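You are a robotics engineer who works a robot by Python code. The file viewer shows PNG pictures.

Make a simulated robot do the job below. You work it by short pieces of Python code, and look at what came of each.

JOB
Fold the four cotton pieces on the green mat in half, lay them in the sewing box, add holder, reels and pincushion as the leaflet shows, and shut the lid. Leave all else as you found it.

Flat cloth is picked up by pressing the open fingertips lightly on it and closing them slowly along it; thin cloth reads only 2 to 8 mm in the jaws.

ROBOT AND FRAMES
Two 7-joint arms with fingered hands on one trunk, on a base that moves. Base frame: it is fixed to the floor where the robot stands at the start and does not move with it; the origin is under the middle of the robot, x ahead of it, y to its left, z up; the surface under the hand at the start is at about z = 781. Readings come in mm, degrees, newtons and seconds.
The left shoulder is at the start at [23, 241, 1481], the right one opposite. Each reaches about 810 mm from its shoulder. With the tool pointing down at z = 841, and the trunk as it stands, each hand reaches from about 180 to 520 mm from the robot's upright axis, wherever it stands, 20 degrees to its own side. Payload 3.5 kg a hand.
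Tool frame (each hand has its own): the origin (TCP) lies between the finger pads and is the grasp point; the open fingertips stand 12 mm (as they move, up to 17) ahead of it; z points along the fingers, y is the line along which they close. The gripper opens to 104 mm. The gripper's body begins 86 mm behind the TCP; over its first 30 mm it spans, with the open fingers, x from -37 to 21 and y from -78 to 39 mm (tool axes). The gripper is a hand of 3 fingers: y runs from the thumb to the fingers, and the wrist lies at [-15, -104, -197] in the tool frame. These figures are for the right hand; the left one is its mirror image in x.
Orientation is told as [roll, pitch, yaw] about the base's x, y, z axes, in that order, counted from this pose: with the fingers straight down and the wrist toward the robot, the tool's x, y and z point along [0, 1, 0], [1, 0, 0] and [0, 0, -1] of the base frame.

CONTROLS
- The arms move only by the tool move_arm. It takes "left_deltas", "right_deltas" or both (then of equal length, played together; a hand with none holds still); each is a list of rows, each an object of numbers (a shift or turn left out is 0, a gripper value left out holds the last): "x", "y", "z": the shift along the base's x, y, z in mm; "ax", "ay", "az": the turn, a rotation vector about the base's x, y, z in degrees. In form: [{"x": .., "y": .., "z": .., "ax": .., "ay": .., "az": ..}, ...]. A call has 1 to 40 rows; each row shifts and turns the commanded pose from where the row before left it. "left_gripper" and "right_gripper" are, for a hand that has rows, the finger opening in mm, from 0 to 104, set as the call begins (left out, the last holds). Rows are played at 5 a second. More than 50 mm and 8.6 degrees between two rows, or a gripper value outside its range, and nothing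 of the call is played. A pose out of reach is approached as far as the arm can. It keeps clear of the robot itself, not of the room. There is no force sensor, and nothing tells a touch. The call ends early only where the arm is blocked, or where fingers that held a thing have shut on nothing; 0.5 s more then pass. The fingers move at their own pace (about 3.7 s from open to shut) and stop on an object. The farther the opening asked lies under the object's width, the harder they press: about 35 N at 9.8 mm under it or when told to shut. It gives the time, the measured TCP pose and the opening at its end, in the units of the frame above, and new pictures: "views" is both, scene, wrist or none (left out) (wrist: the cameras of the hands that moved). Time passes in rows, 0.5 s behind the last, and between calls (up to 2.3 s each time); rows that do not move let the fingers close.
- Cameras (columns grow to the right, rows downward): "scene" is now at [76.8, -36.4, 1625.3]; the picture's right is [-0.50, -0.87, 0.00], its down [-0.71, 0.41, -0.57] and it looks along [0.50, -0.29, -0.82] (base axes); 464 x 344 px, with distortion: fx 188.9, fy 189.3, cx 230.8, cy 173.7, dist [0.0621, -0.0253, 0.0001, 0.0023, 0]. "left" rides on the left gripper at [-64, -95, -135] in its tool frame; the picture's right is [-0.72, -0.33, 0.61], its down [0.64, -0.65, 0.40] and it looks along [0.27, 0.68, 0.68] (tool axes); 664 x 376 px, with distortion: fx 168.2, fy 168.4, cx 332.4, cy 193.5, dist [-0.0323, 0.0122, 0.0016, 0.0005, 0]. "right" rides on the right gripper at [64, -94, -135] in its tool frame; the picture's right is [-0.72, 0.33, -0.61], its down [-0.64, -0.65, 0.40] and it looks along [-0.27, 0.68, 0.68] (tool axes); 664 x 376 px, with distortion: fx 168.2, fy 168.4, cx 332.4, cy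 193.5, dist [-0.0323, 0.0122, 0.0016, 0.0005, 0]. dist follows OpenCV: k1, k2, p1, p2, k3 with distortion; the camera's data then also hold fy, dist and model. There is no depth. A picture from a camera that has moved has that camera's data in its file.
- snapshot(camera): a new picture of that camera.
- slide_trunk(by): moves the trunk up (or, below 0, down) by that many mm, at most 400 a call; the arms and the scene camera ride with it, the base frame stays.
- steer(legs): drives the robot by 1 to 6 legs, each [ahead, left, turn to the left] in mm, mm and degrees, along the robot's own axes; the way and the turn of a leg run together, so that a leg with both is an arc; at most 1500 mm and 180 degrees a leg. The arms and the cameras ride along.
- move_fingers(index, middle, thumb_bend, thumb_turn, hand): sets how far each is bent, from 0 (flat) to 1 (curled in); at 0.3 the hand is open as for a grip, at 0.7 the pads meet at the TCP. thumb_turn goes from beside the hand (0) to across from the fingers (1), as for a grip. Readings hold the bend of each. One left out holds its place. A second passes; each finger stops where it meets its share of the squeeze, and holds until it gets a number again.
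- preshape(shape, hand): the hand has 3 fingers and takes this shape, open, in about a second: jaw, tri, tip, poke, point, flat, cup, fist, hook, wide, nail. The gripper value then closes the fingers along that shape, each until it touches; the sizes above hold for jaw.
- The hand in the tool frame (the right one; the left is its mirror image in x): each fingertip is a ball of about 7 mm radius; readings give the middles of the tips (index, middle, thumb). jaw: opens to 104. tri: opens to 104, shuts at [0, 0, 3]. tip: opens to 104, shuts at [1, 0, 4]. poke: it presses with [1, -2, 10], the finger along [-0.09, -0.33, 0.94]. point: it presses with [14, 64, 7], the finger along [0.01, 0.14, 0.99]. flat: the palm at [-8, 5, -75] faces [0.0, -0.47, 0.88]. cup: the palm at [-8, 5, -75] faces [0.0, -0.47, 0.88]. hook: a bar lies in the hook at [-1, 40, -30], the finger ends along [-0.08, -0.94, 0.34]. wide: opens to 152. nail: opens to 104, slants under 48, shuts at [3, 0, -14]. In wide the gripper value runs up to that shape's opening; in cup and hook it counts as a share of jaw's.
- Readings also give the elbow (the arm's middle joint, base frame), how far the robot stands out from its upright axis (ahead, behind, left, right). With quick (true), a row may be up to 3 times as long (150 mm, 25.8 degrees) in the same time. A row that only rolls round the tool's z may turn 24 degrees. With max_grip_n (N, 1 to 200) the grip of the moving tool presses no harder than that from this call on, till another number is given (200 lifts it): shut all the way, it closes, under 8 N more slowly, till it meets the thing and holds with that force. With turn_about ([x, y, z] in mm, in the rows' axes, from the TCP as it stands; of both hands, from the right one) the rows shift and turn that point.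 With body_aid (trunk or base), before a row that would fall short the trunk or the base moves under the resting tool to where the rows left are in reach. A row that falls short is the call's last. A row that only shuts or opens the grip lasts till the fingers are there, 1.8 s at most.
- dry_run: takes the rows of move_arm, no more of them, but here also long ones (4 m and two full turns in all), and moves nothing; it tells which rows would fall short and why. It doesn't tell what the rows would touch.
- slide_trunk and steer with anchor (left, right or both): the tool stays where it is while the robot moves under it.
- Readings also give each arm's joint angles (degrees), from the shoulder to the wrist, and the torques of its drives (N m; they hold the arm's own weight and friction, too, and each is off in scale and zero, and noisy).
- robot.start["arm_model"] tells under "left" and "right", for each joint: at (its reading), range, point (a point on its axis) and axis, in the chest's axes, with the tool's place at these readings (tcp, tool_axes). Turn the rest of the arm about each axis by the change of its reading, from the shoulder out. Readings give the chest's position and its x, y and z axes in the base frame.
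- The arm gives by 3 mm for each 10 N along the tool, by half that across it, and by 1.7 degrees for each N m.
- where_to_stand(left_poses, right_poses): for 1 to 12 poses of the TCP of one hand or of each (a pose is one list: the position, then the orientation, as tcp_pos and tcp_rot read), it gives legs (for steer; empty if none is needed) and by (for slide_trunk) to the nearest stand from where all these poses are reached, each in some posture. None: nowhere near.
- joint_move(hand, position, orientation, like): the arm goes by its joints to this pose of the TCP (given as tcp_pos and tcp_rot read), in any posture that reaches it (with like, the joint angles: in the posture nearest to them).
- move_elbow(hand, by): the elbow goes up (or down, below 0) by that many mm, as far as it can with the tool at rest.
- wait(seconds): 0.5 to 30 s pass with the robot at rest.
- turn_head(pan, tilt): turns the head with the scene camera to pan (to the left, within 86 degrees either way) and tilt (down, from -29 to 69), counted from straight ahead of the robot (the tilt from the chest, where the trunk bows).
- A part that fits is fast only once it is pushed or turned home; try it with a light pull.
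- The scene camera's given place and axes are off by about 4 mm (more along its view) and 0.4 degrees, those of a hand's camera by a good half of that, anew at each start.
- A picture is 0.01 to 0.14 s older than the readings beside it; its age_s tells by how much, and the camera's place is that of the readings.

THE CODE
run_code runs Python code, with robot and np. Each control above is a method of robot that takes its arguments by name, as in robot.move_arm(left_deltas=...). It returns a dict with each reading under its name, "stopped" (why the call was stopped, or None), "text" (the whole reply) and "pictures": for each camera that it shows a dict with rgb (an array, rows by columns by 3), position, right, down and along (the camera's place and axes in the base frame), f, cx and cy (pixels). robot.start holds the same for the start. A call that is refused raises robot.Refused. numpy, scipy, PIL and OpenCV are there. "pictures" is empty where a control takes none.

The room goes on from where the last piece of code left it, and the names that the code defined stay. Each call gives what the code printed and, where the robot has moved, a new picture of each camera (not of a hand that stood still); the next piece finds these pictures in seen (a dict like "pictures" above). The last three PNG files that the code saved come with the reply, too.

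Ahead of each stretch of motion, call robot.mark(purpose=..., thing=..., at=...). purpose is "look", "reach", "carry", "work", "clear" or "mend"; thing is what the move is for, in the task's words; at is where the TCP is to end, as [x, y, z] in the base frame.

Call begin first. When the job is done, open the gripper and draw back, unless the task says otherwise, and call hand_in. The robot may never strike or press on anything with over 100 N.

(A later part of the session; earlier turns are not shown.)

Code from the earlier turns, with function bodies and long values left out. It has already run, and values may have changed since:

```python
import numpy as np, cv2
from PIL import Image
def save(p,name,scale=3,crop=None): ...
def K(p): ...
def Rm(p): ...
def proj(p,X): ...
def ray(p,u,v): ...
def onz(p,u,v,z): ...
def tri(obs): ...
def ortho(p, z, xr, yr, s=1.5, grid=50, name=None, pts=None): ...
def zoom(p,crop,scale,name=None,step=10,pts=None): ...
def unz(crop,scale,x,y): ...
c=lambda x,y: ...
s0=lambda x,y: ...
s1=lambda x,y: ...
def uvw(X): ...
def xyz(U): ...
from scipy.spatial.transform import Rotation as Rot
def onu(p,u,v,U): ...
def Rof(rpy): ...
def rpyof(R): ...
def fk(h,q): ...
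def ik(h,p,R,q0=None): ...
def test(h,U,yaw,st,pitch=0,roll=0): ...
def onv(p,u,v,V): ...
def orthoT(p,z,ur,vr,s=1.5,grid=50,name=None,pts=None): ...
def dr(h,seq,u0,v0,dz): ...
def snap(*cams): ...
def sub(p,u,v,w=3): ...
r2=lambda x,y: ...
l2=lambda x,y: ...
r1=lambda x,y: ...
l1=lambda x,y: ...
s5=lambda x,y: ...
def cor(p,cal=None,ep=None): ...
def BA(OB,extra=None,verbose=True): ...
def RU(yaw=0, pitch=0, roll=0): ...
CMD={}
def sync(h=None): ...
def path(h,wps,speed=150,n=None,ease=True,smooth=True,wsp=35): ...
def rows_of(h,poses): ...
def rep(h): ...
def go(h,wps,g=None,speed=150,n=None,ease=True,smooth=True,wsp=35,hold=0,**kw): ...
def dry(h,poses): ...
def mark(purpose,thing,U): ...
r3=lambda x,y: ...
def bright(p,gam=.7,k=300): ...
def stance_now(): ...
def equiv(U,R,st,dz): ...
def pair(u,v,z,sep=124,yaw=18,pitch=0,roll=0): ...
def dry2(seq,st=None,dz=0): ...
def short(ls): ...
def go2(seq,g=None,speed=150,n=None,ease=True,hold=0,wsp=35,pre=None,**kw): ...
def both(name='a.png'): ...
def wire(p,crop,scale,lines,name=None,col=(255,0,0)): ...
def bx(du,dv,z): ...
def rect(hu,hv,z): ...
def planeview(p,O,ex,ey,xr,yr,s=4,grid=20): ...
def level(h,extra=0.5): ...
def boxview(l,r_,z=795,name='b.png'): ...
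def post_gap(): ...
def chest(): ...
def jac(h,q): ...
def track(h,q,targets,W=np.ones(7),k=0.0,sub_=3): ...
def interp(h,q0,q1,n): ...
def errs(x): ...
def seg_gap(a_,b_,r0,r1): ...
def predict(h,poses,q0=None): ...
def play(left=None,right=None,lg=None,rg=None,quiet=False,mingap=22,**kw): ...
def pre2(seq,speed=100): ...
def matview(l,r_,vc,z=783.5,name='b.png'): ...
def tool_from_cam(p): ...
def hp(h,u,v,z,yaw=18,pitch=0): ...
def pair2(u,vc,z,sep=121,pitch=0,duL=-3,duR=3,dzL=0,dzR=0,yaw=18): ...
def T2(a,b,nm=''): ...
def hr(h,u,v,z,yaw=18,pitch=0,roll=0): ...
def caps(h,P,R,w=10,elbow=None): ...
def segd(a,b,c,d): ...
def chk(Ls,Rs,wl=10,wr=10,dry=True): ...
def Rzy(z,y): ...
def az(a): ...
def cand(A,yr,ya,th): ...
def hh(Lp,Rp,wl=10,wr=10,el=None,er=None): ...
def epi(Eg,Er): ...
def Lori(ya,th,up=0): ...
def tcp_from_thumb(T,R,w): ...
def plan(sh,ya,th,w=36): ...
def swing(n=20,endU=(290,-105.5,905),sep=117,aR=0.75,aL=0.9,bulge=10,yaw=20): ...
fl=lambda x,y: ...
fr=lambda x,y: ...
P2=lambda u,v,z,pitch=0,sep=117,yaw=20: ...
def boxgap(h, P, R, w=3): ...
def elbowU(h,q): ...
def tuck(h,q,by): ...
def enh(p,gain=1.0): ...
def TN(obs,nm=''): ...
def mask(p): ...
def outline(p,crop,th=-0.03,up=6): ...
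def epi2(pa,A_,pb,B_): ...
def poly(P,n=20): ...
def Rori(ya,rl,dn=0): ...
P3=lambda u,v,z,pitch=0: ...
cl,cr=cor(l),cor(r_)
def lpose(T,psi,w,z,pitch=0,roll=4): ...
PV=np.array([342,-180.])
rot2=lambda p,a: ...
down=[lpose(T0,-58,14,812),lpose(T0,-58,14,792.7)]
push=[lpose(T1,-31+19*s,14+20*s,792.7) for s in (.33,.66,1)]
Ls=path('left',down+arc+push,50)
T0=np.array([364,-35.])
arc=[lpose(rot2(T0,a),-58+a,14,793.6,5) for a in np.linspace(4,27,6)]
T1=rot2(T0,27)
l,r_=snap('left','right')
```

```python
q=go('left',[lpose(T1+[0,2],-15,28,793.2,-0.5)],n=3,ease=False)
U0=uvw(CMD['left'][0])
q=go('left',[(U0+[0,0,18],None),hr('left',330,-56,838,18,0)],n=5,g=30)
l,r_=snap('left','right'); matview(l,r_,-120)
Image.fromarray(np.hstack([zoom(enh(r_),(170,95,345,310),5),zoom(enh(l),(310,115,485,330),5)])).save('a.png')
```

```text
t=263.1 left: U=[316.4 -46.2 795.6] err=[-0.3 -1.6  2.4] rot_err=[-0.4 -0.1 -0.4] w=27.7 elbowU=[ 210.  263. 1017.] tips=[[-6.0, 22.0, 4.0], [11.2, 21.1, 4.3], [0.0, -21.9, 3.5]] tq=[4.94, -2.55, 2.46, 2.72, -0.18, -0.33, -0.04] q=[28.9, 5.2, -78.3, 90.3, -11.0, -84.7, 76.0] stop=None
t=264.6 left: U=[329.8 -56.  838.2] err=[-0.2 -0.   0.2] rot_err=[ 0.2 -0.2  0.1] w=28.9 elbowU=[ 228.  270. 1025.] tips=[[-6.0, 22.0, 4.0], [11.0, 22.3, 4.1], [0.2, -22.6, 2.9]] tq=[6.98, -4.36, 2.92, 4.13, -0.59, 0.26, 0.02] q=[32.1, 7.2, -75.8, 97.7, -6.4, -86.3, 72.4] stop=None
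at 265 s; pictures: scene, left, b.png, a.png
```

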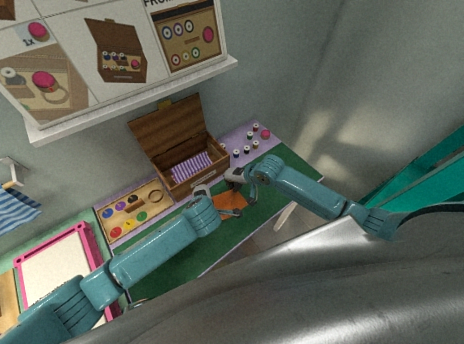

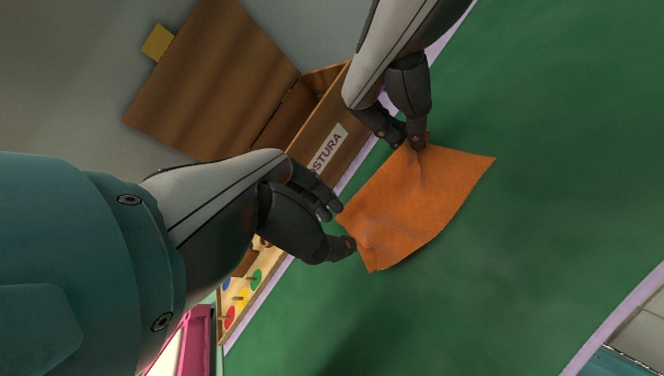

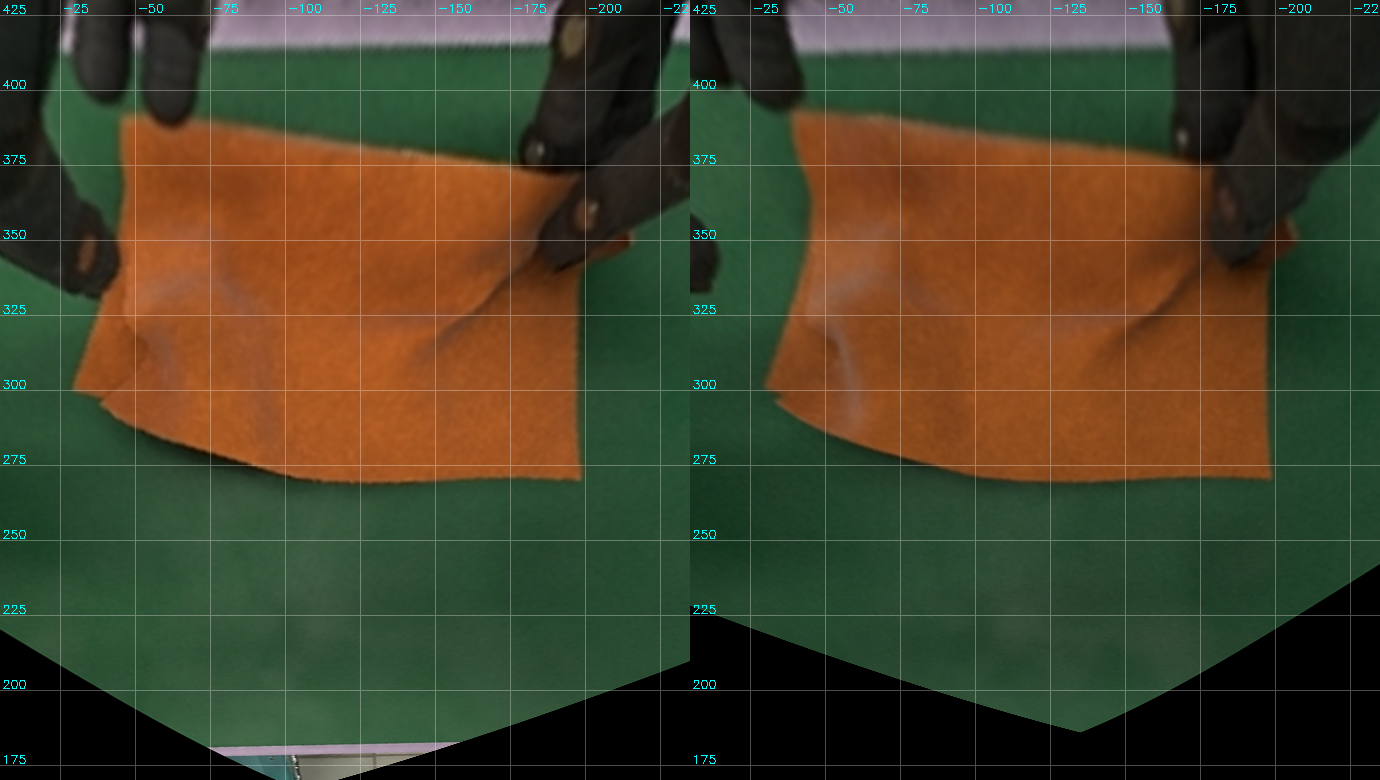

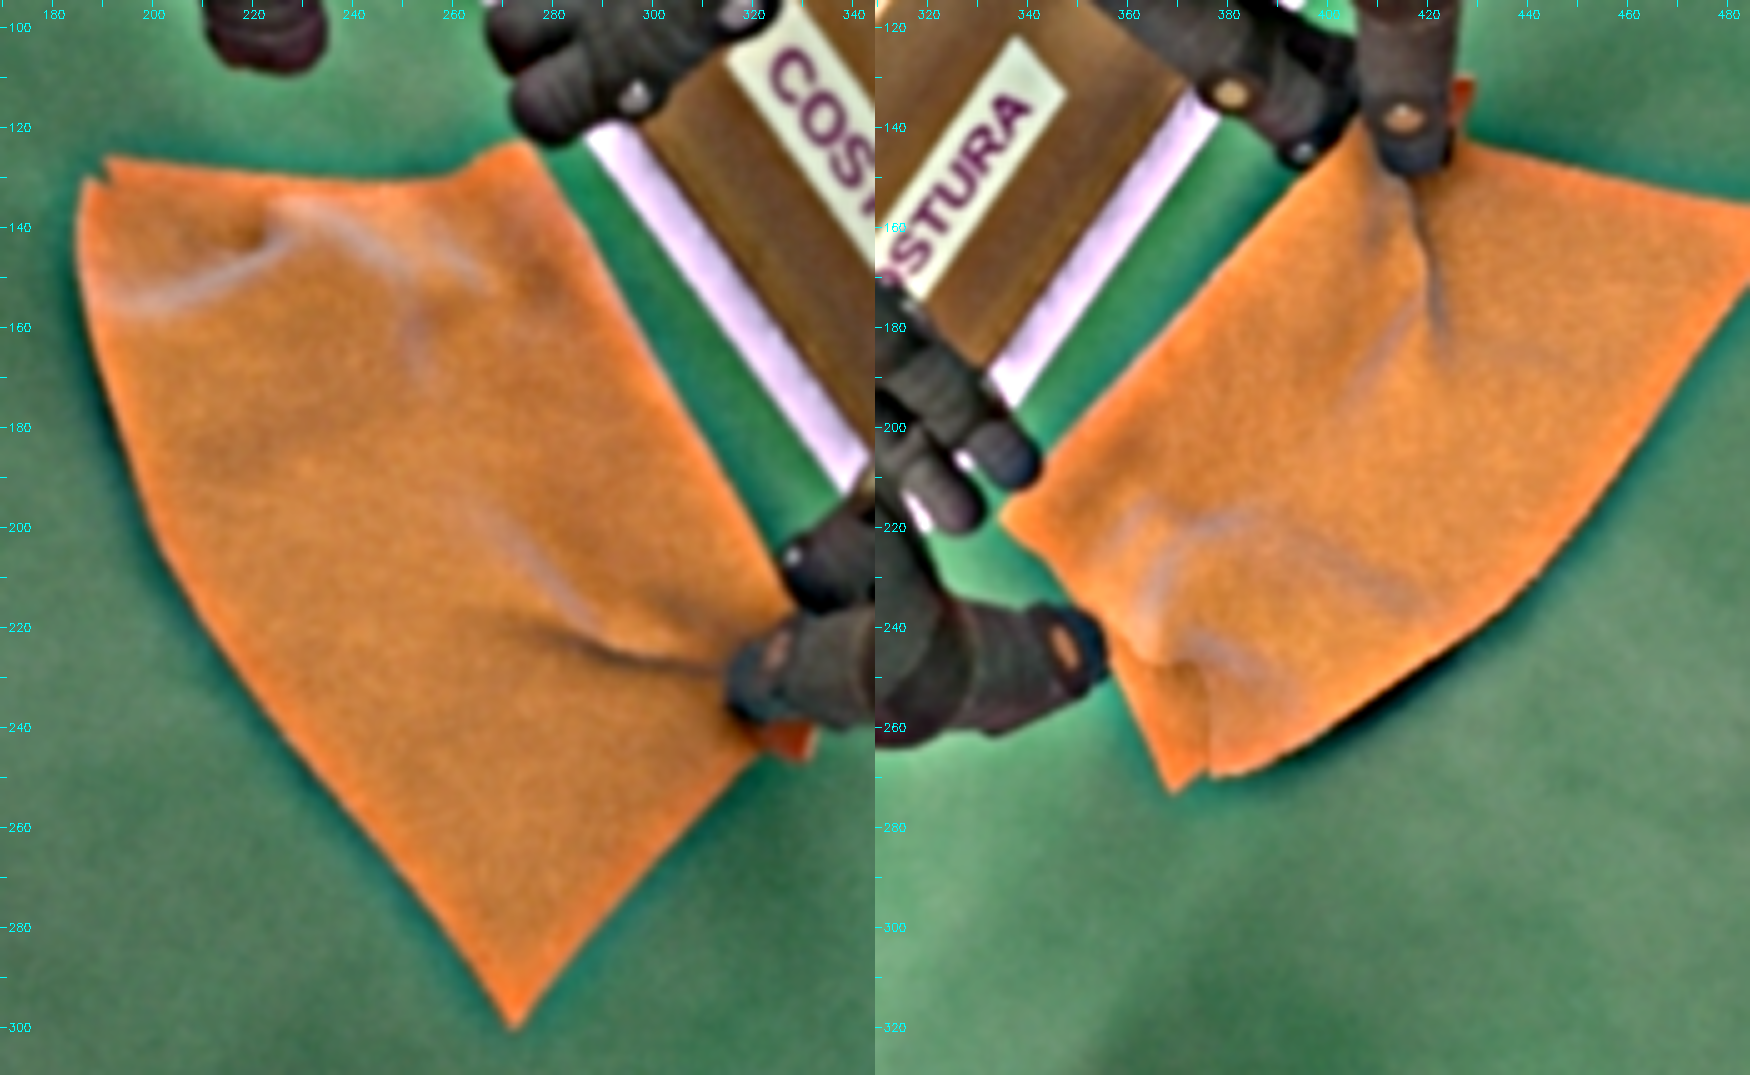

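```python
cl,cr=cor(l),cor(r_)
CL_=TN([(cr,274.5,122.3),(cl,334.3,217.5)],'CL'); TN([(cr,260,129.5),(cl,343.5,227)],'foot'); TN([(cr,190,125.7),(cl,369,273.5)],'A'); TN([(cr,187,129.5),(cl,376.5,269.5)],'B')
zoom(bright(r_),(240,105,335,215),9,'a.png'); zoom(bright(l),(325,135,420,245),9,'b.png');
```

```text
CL [376.7 -50.  799.7] [array([ 0.2, -0.1]), array([0.1, 0.1])]
foot [364.6 -46.7 785.6] [array([ 0.5, -0.2]), array([0.4, 0.4])]
A [300.5 -28.8 782.4] [array([-0.4,  0.1]), array([-0.2, -0.2])]
B [291.5 -41.5 794.8] [array([-0.2,  0.1]), array([-0.1, -0.1])]
at 265 s; pictures: a.png, b.png
```

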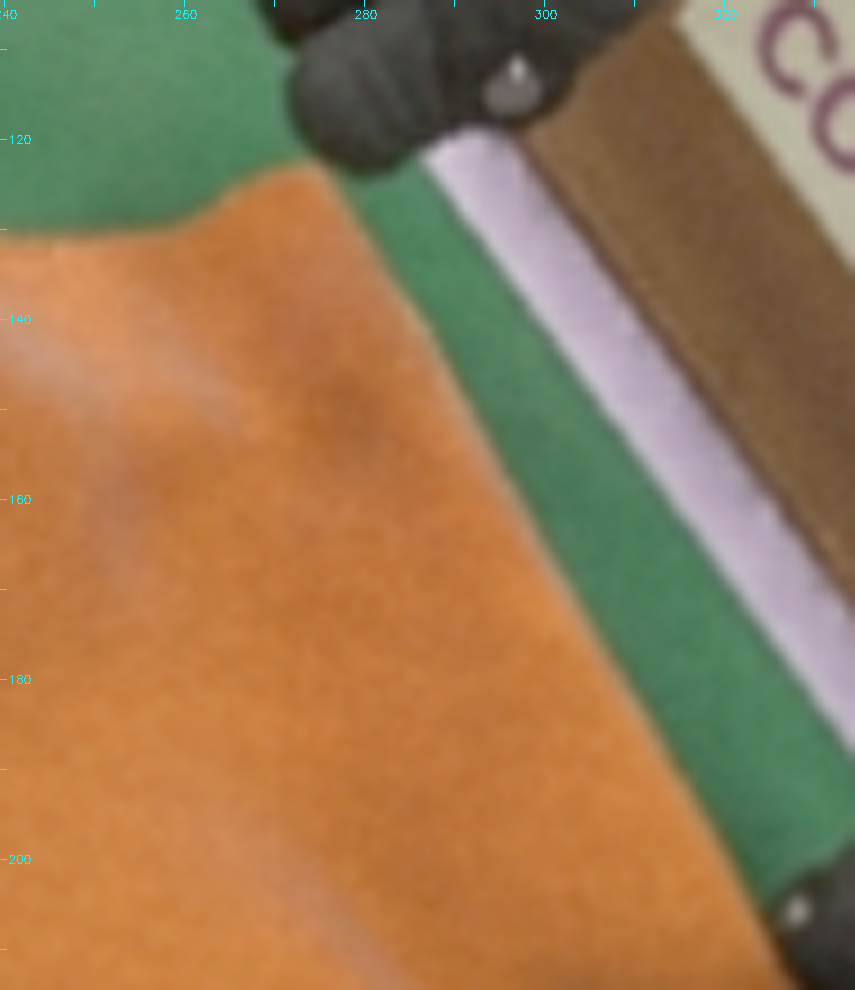

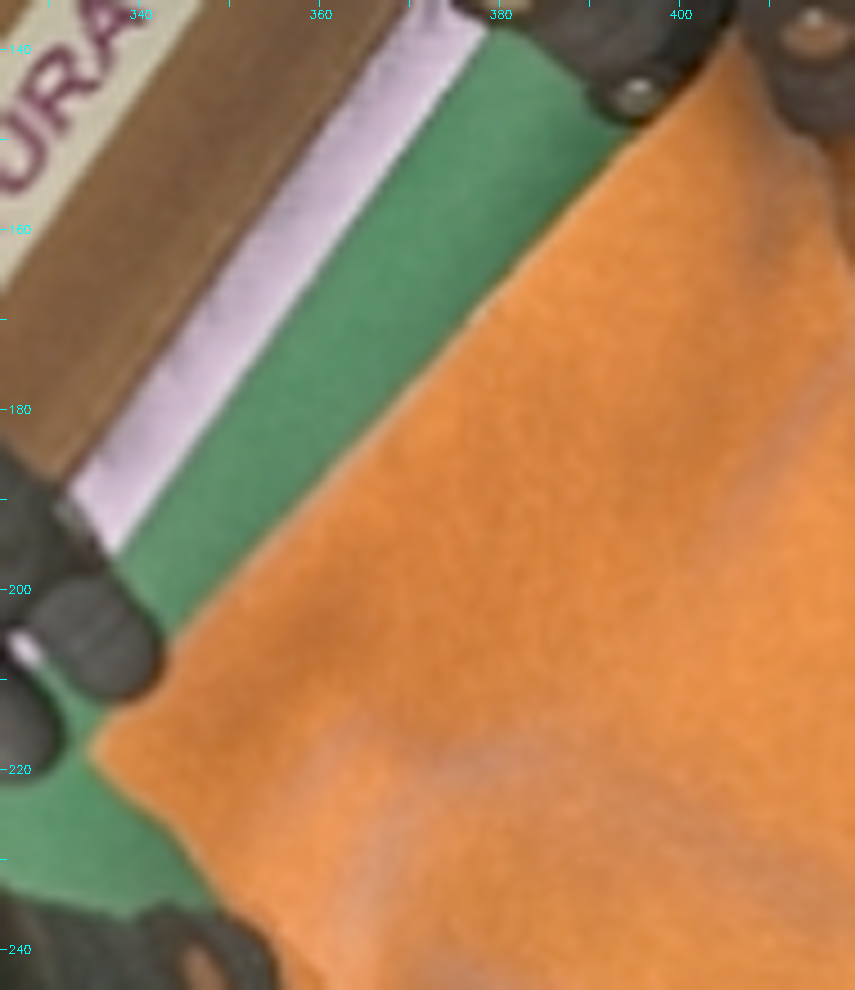

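```python
mark('reach','orange cotton piece, left end of the crease',[361,-67,797])
Lw=[hr('left',355,-64,826,22,0),hr('left',361,-67,808,22,-1),hr('left',361,-67,797,22,-1)]
Ls=path('left',Lw,50); chk(Ls,[CMD['right']],40,3,dry=False); print(min(boxgap('left',*p,40) for p in Ls))
q=play(left=Ls,lg=38)
l,r_=snap('left','right'); Image.fromarray(np.hstack([zoom(enh(r_),(170,95,345,310),5),zoom(enh(l),(310,115,485,330),5)])).save('c.png')
q=go('left',[hr('left',360,-66.5,796.5,22,-1)],n=2,hold=9,g=0,max_grip_n=7)
l,r_=snap('left','right'); matview(l,r_,-120)
Image.fromarray(np.hstack([zoom(enh(r_),(170,95,345,310),5),zoom(enh(l),(310,115,485,330),5)])).save('a.png')
```

```text
n 8 hh (14, 'cam', 'cam') [22, 19, 18, 18, 15, 14, 15, 15]
post 47 elbows [ 236.  262. 1031.] [ -21. -306. 1017.] q [ 34.   6. -75.  85.  -3. -73.  69.] [  8.  27. -30. 104.  25. -56.   1.]
(np.float64(6.2), 'fing2', 'front')
t=266.4 left: U=[361.  -67.3 797. ] err=[ 0.  -0.3  0. ] rot_err=[ 0.1 -0.4  0.2] w=35.5 elbowU=[ 236.  261. 1032.] tips=[[-5.7, 26.3, 4.1], [11.1, 26.3, 4.1], [-0.7, -27.4, 2.7]] tq=[7.52, -4.17, 3.1, 4.24, -0.59, 0.27, 0.08] q=[34.5, 5.9, -75.9, 84.6, -3.0, -72.8, 70.1] stop=None
t=270.4 left: U=[359.8 -67.  796.9] err=[-0.2 -0.5  0.4] rot_err=[ 0.1 -0.4  0.2] w=0.0 elbowU=[ 236.  261. 1032.] tips=[[-6.9, 3.2, 4.3], [11.4, 1.6, 5.5], [0.1, -8.4, 4.7]] tq=[7.61, -3.45, 3.15, 4.03, -0.41, 0.17, 0.02] q=[34.3, 6.0, -76.0, 84.9, -3.1, -72.9, 70.1] stop=None
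at 270 s; pictures: scene, left, c.png, b.png, a.png
```

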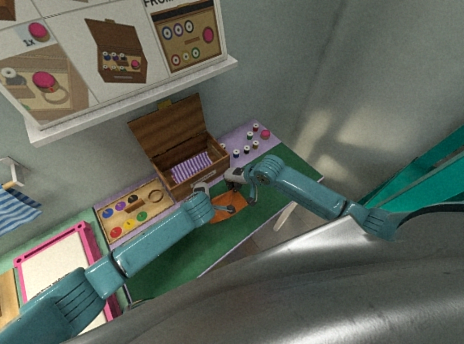

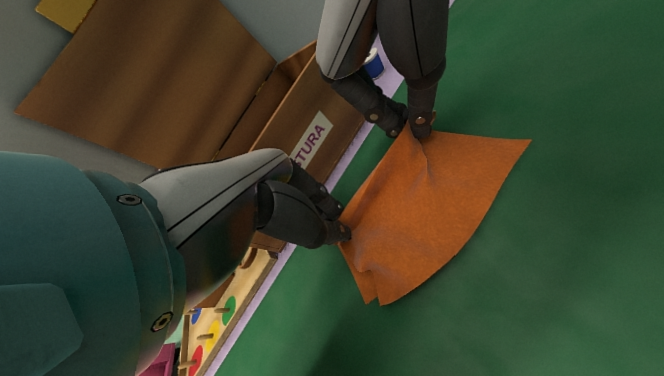

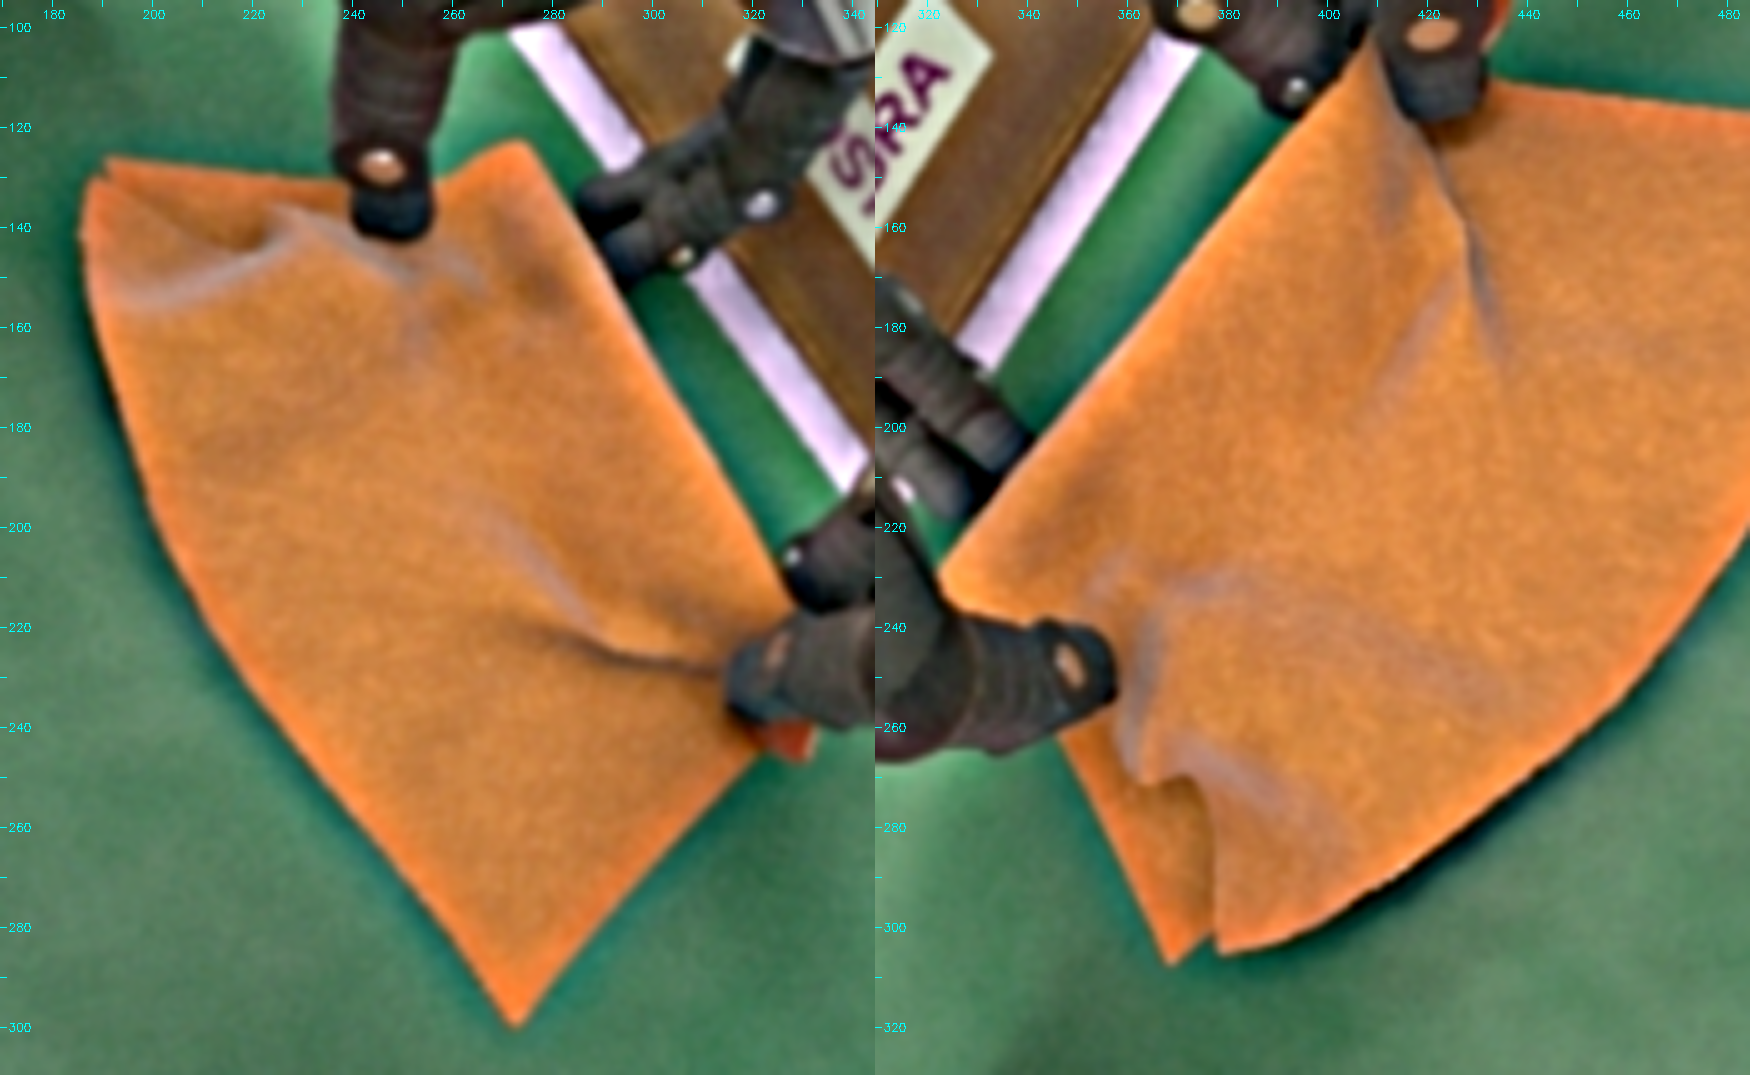

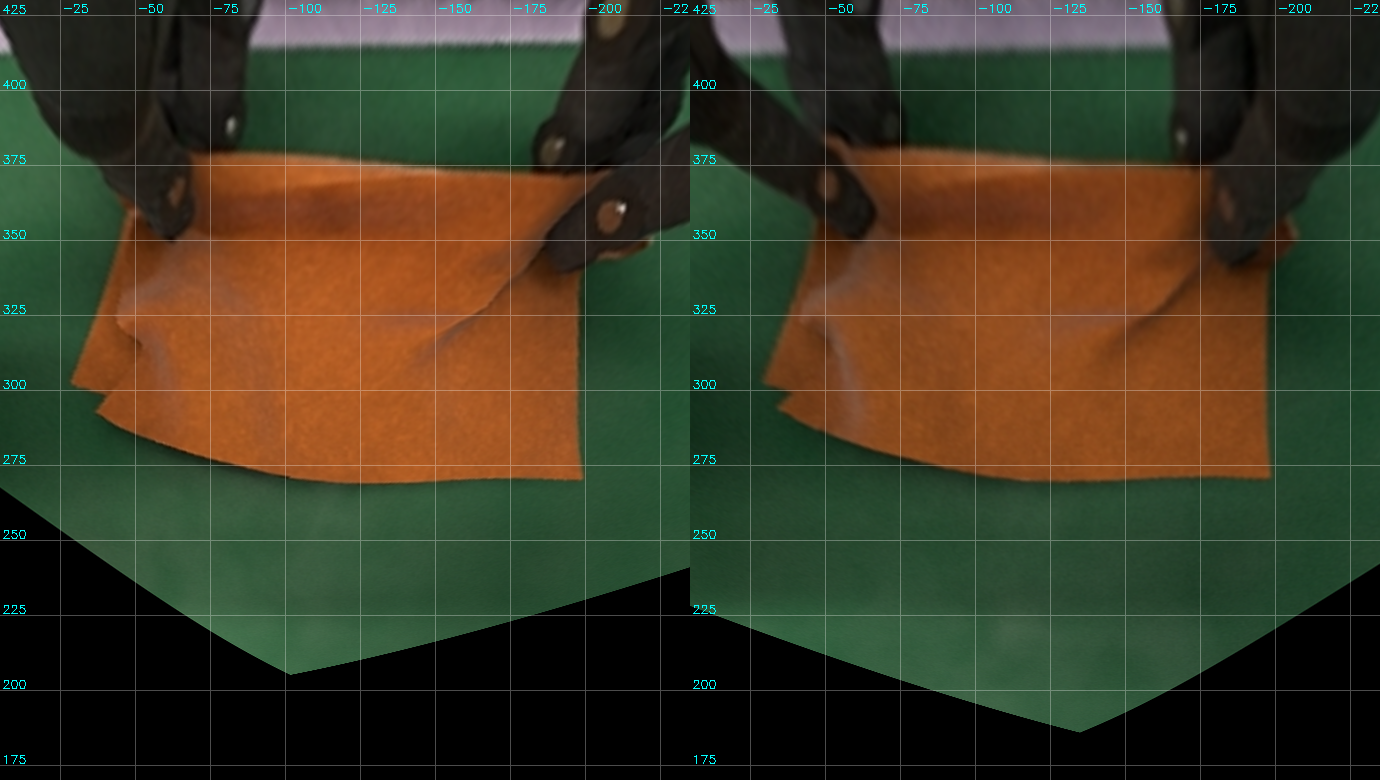

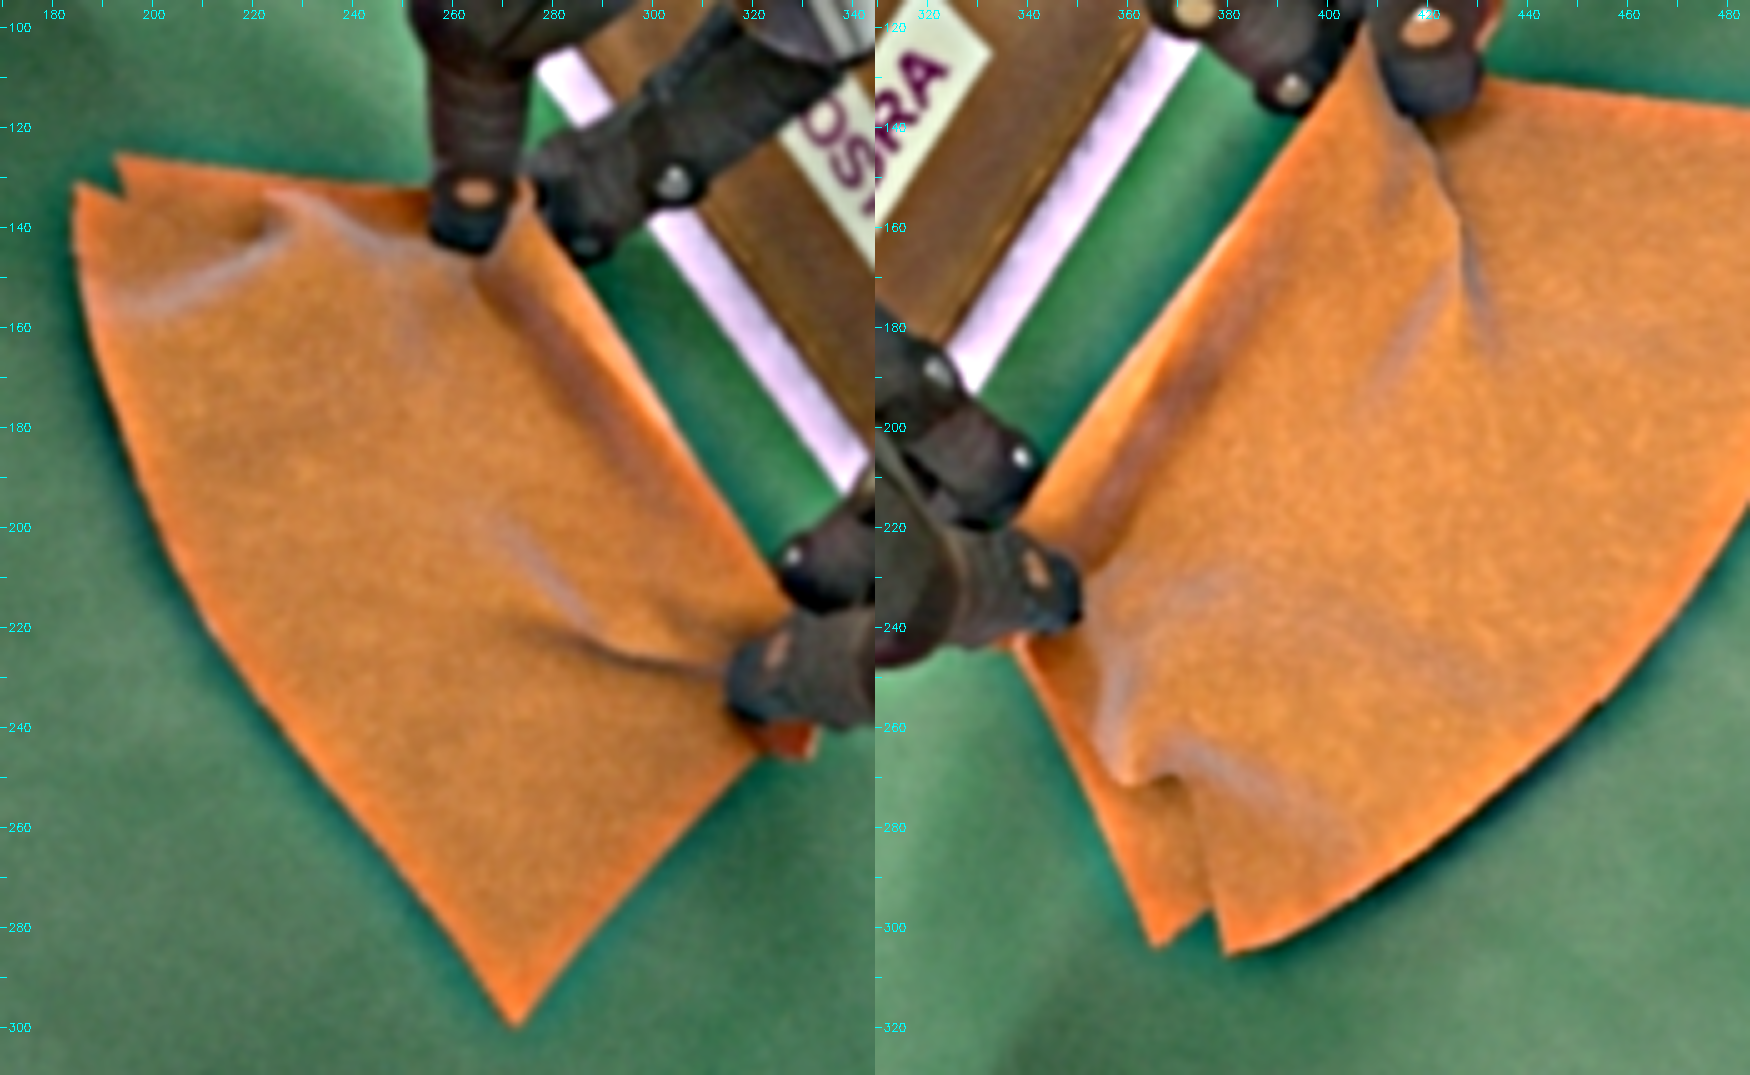

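```python
import inspect
l,r_=both('a.png'); matview(l,r_,-115)
s=snap('scene'); zoom(s,(100,20,400,300),3,'c.png')
```

```text
at 270 s; pictures: a.png, b.png, c.png
```

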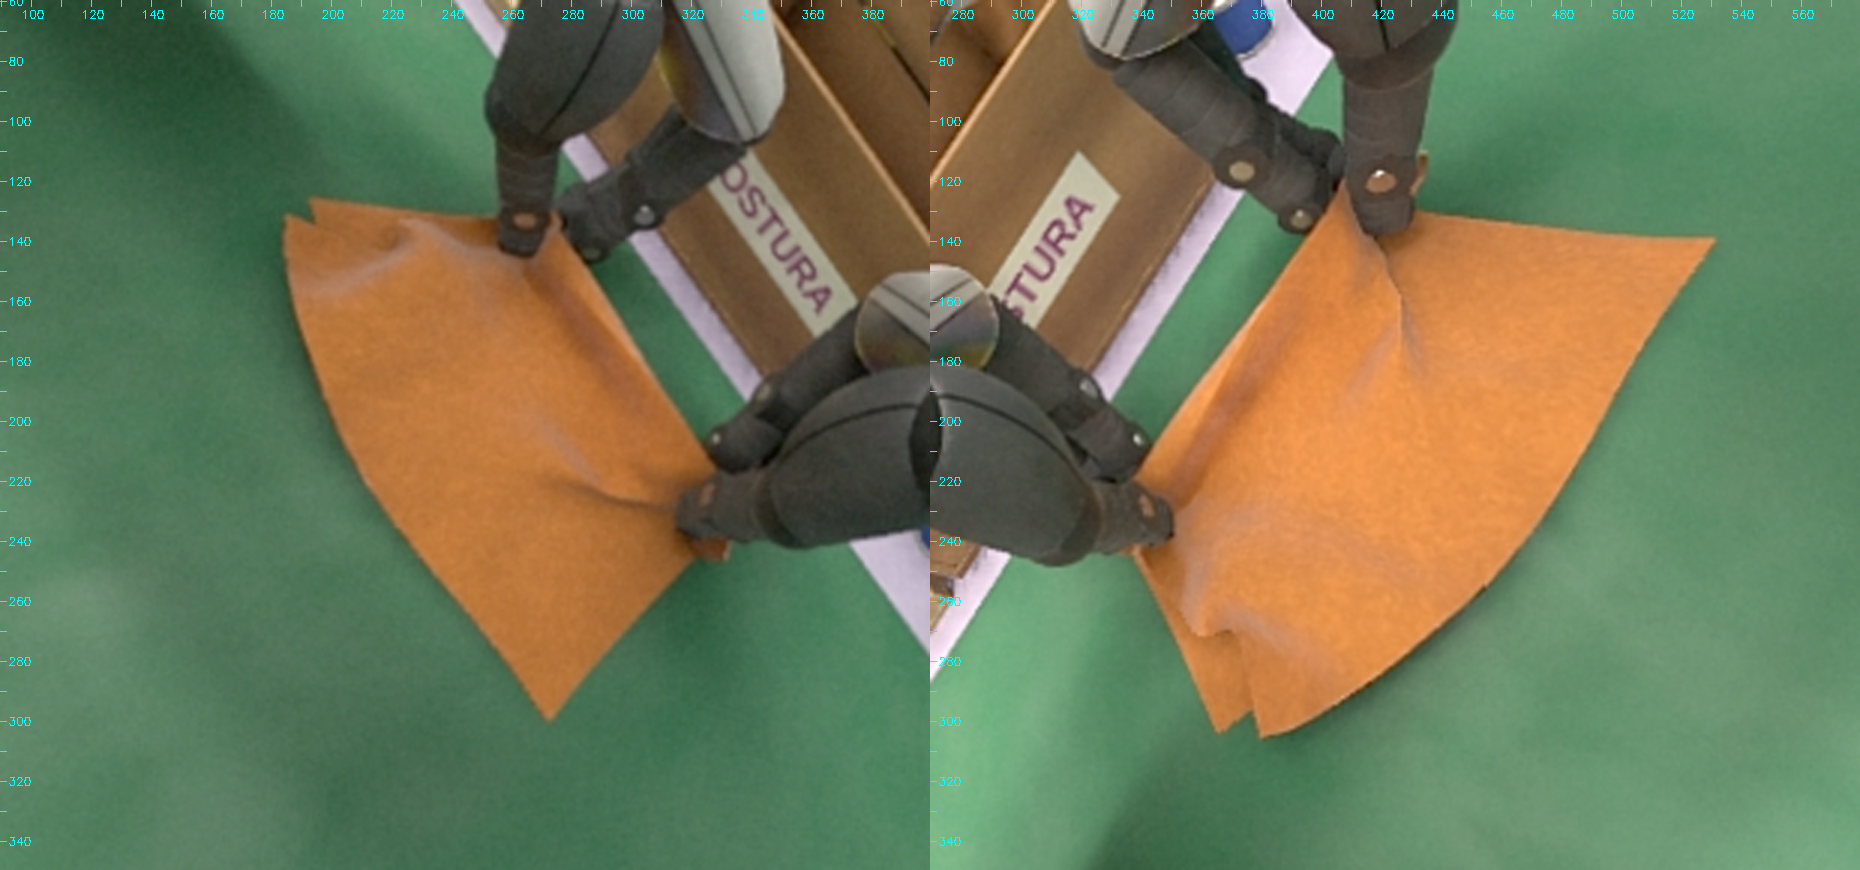

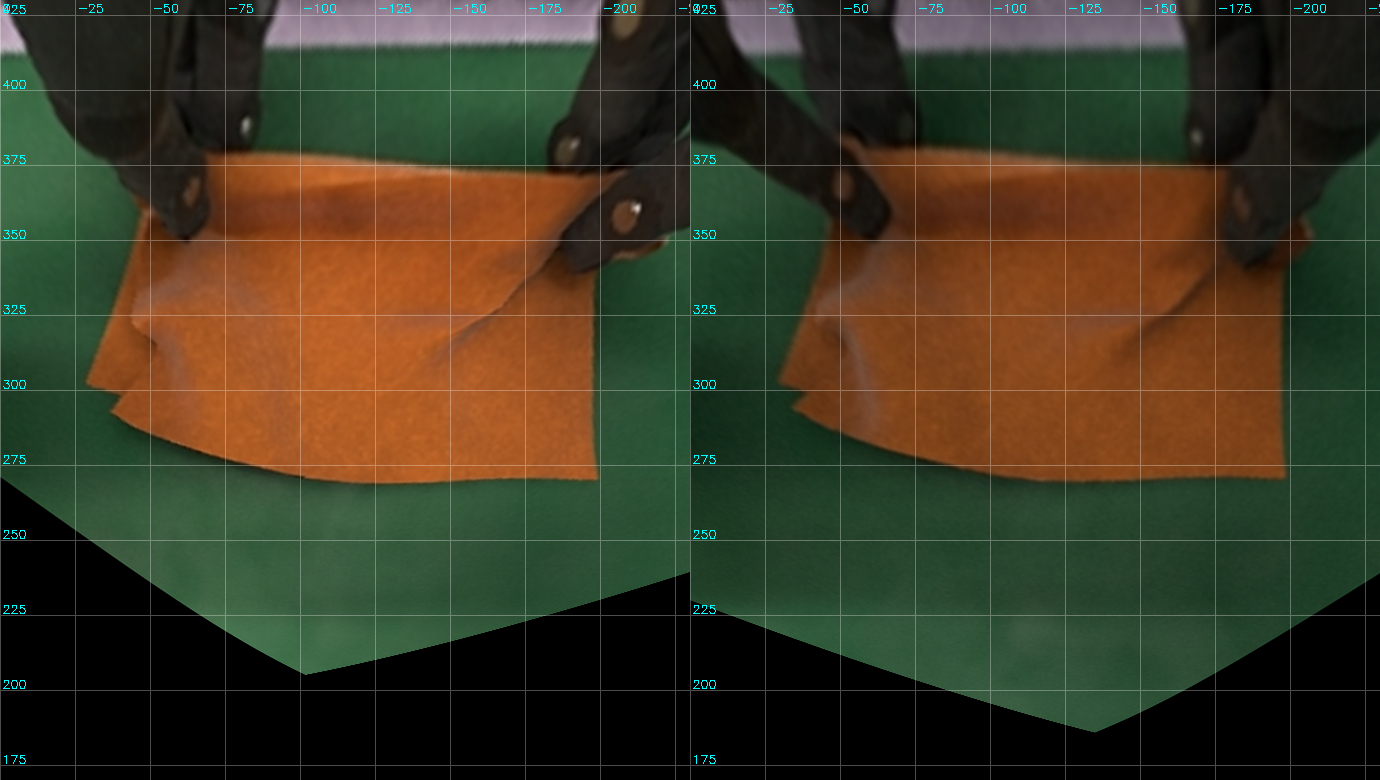

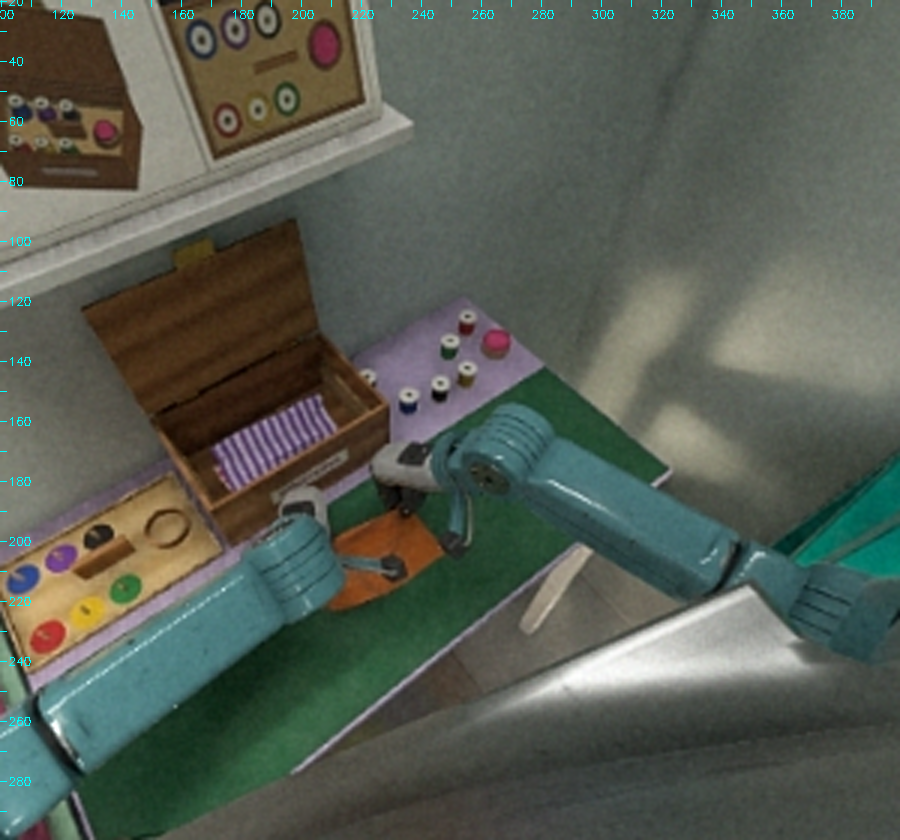

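```python
VB=-105.5
P4=lambda u,v,z,pitch=0: P2(u,v,z,pitch,sep=114,yaw=21.5)
print(P4(360,-118,845))
seq1=[(([360,-66,812],None),([346,-179,818],None)),P4(361,-116,850)]
seq1[0]=(hr('left',360,-66,815,22,0),hr('right',347,-179,820,19.5,0))
seq2=[P4(385,-108,905),P4(422,VB,926),P4(466,VB,913,3),P4(494,VB,866,7),P4(514,VB,838,10),P4(536,VB,826,12)]
full=seq1+seq2
n=max(len(path('left',[a[0] for a in full],85)),len(path('right',[a[1] for a in full],85)))
Ls=path('left',[a[0] for a in full],85,n); Rs=path('right',[a[1] for a in full],85,n)
chk(Ls,Rs)
print([round(boxgap('left',P,R,5)) for P,R in Ls]); print([round(boxgap('right',P,R,5)) for P,R in Rs])
```

```text
(([360, -61.0, 845], array([[ 0.08193851,  0.99663739,  0.        ],
       [ 0.99663739, -0.08193851,  0.        ],
       [ 0.        ,  0.        , -1.        ]])), ([363, -175.0, 845], array([[-0.61977903,  0.78477637,  0.        ],
       [ 0.78477637,  0.61977903,  0.        ],
       [ 0.        ,  0.        , -1.        ]])))
n 24 hh (15, 'cam', 'cam') [15, 15, 16, 15, 16, 18, 18, 18, 18, 18, 18, 18, 18, 18, 18, 18, 18, 18, 18, 18, 18, 18, 18, 18]
post 40 elbows [ 285.  246. 1070.] [ 136. -251. 1050.] q [ 46.   5. -69.  64.  -4. -54.  64.] [ 37.  10. -35.  61.  34. -37. -17.]
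['every row is in reach']
Traceback (most recent call last):
  File "code156", line 11, in <module>
    print([round(boxgap('left',P,R,5)) for P,R in Ls]); print([round(boxgap('right',P,R,5)) for P,R in Rs])
           ~~~~~^^^^^^^^^^^^^^^^^^^^^^
TypeError: type tuple doesn't define __round__ method
at 270 s; pictures: scene
```

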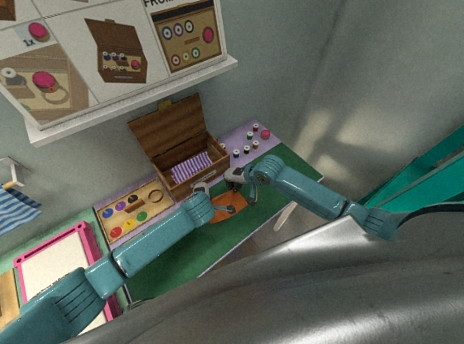

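```python
print([boxgap('left',P,R,5) for P,R in Ls][::2]); print([boxgap('right',P,R,5) for P,R in Rs][::2])
mark('carry','orange cotton piece',[536,VB,826])
go2(seq1,speed=80)
l,r_=both('a.png'); print(post_gap())
```

```text
[(np.float64(7.3), 'fing2', 'front'), (np.float64(8.0), 'fing2', 'front'), (np.float64(9.1), 'fing2', 'front'), (np.float64(22.5), 'fing', 'front'), (np.float64(20.2), 'fing', 'front'), (np.float64(20.7), 'fing', 'front'), (np.float64(25.2), 'thumb', 'front'), (np.float64(26.9), 'thumb', 'front'), (np.float64(28.7), 'thumb2', 'front'), (np.float64(24.9), 'thumb2', 'front'), (np.float64(9.4), 'fing2', 'back'), (np.float64(-3.2), 'fing2', 'back')]
[(np.float64(26.5), 'fing2', 'front'), (np.float64(21.4), 'fing2', 'front'), (np.float64(11.9), 'fing2', 'front'), (np.float64(18.6), 'fing', 'front'), (np.float64(18.6), 'fing', 'front'), (np.float64(21.6), 'fing', 'front'), (np.float64(24.7), 'thumb', 'front'), (np.float64(27.9), 'thumb', 'front'), (np.float64(28.4), 'thumb2', 'front'), (np.float64(26.0), 'thumb2', 'front'), (np.float64(7.8), 'fing2', 'back'), (np.float64(-4.6), 'fing2', 'back')]
post gap 40
t=271.9 left: U=[361.1 -59.3 850.2] err=[ 0.1 -0.3  0.2] rot_err=[ 0.1 -0.  -0. ] w=0.0 elbowU=[ 246.  271. 1037.] tips=[[-6.9, 3.2, 4.3], [11.4, 1.6, 5.5], [0.1, -8.4, 4.7]] tq=[8.41, -3.21, 3.63, 4.43, -0.48, 0.31, -0.03] q=[35.7, 8.3, -73.3, 96.2, -1.2, -82.4, 67.1] stop=None
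t=271.9 right: U=[ 363.6 -172.6  850.5] err=[-0.4  0.4  0.5] rot_err=[-0.   0.1 -0.2] w=0.0 elbowU=[   7. -312. 1024.] tips=[[7.2, 5.5, 5.2], [-12.1, 1.2, 5.5], [0.1, -7.5, 4.8]] tq=[7.48, 1.53, 3.37, 4.36, 0.04, 0.66, 0.0] q=[13.9, 27.5, -30.4, 106.9, 29.1, -63.2, 0.0] stop=None
33
at 272 s; pictures: scene, right, left, a.png
```

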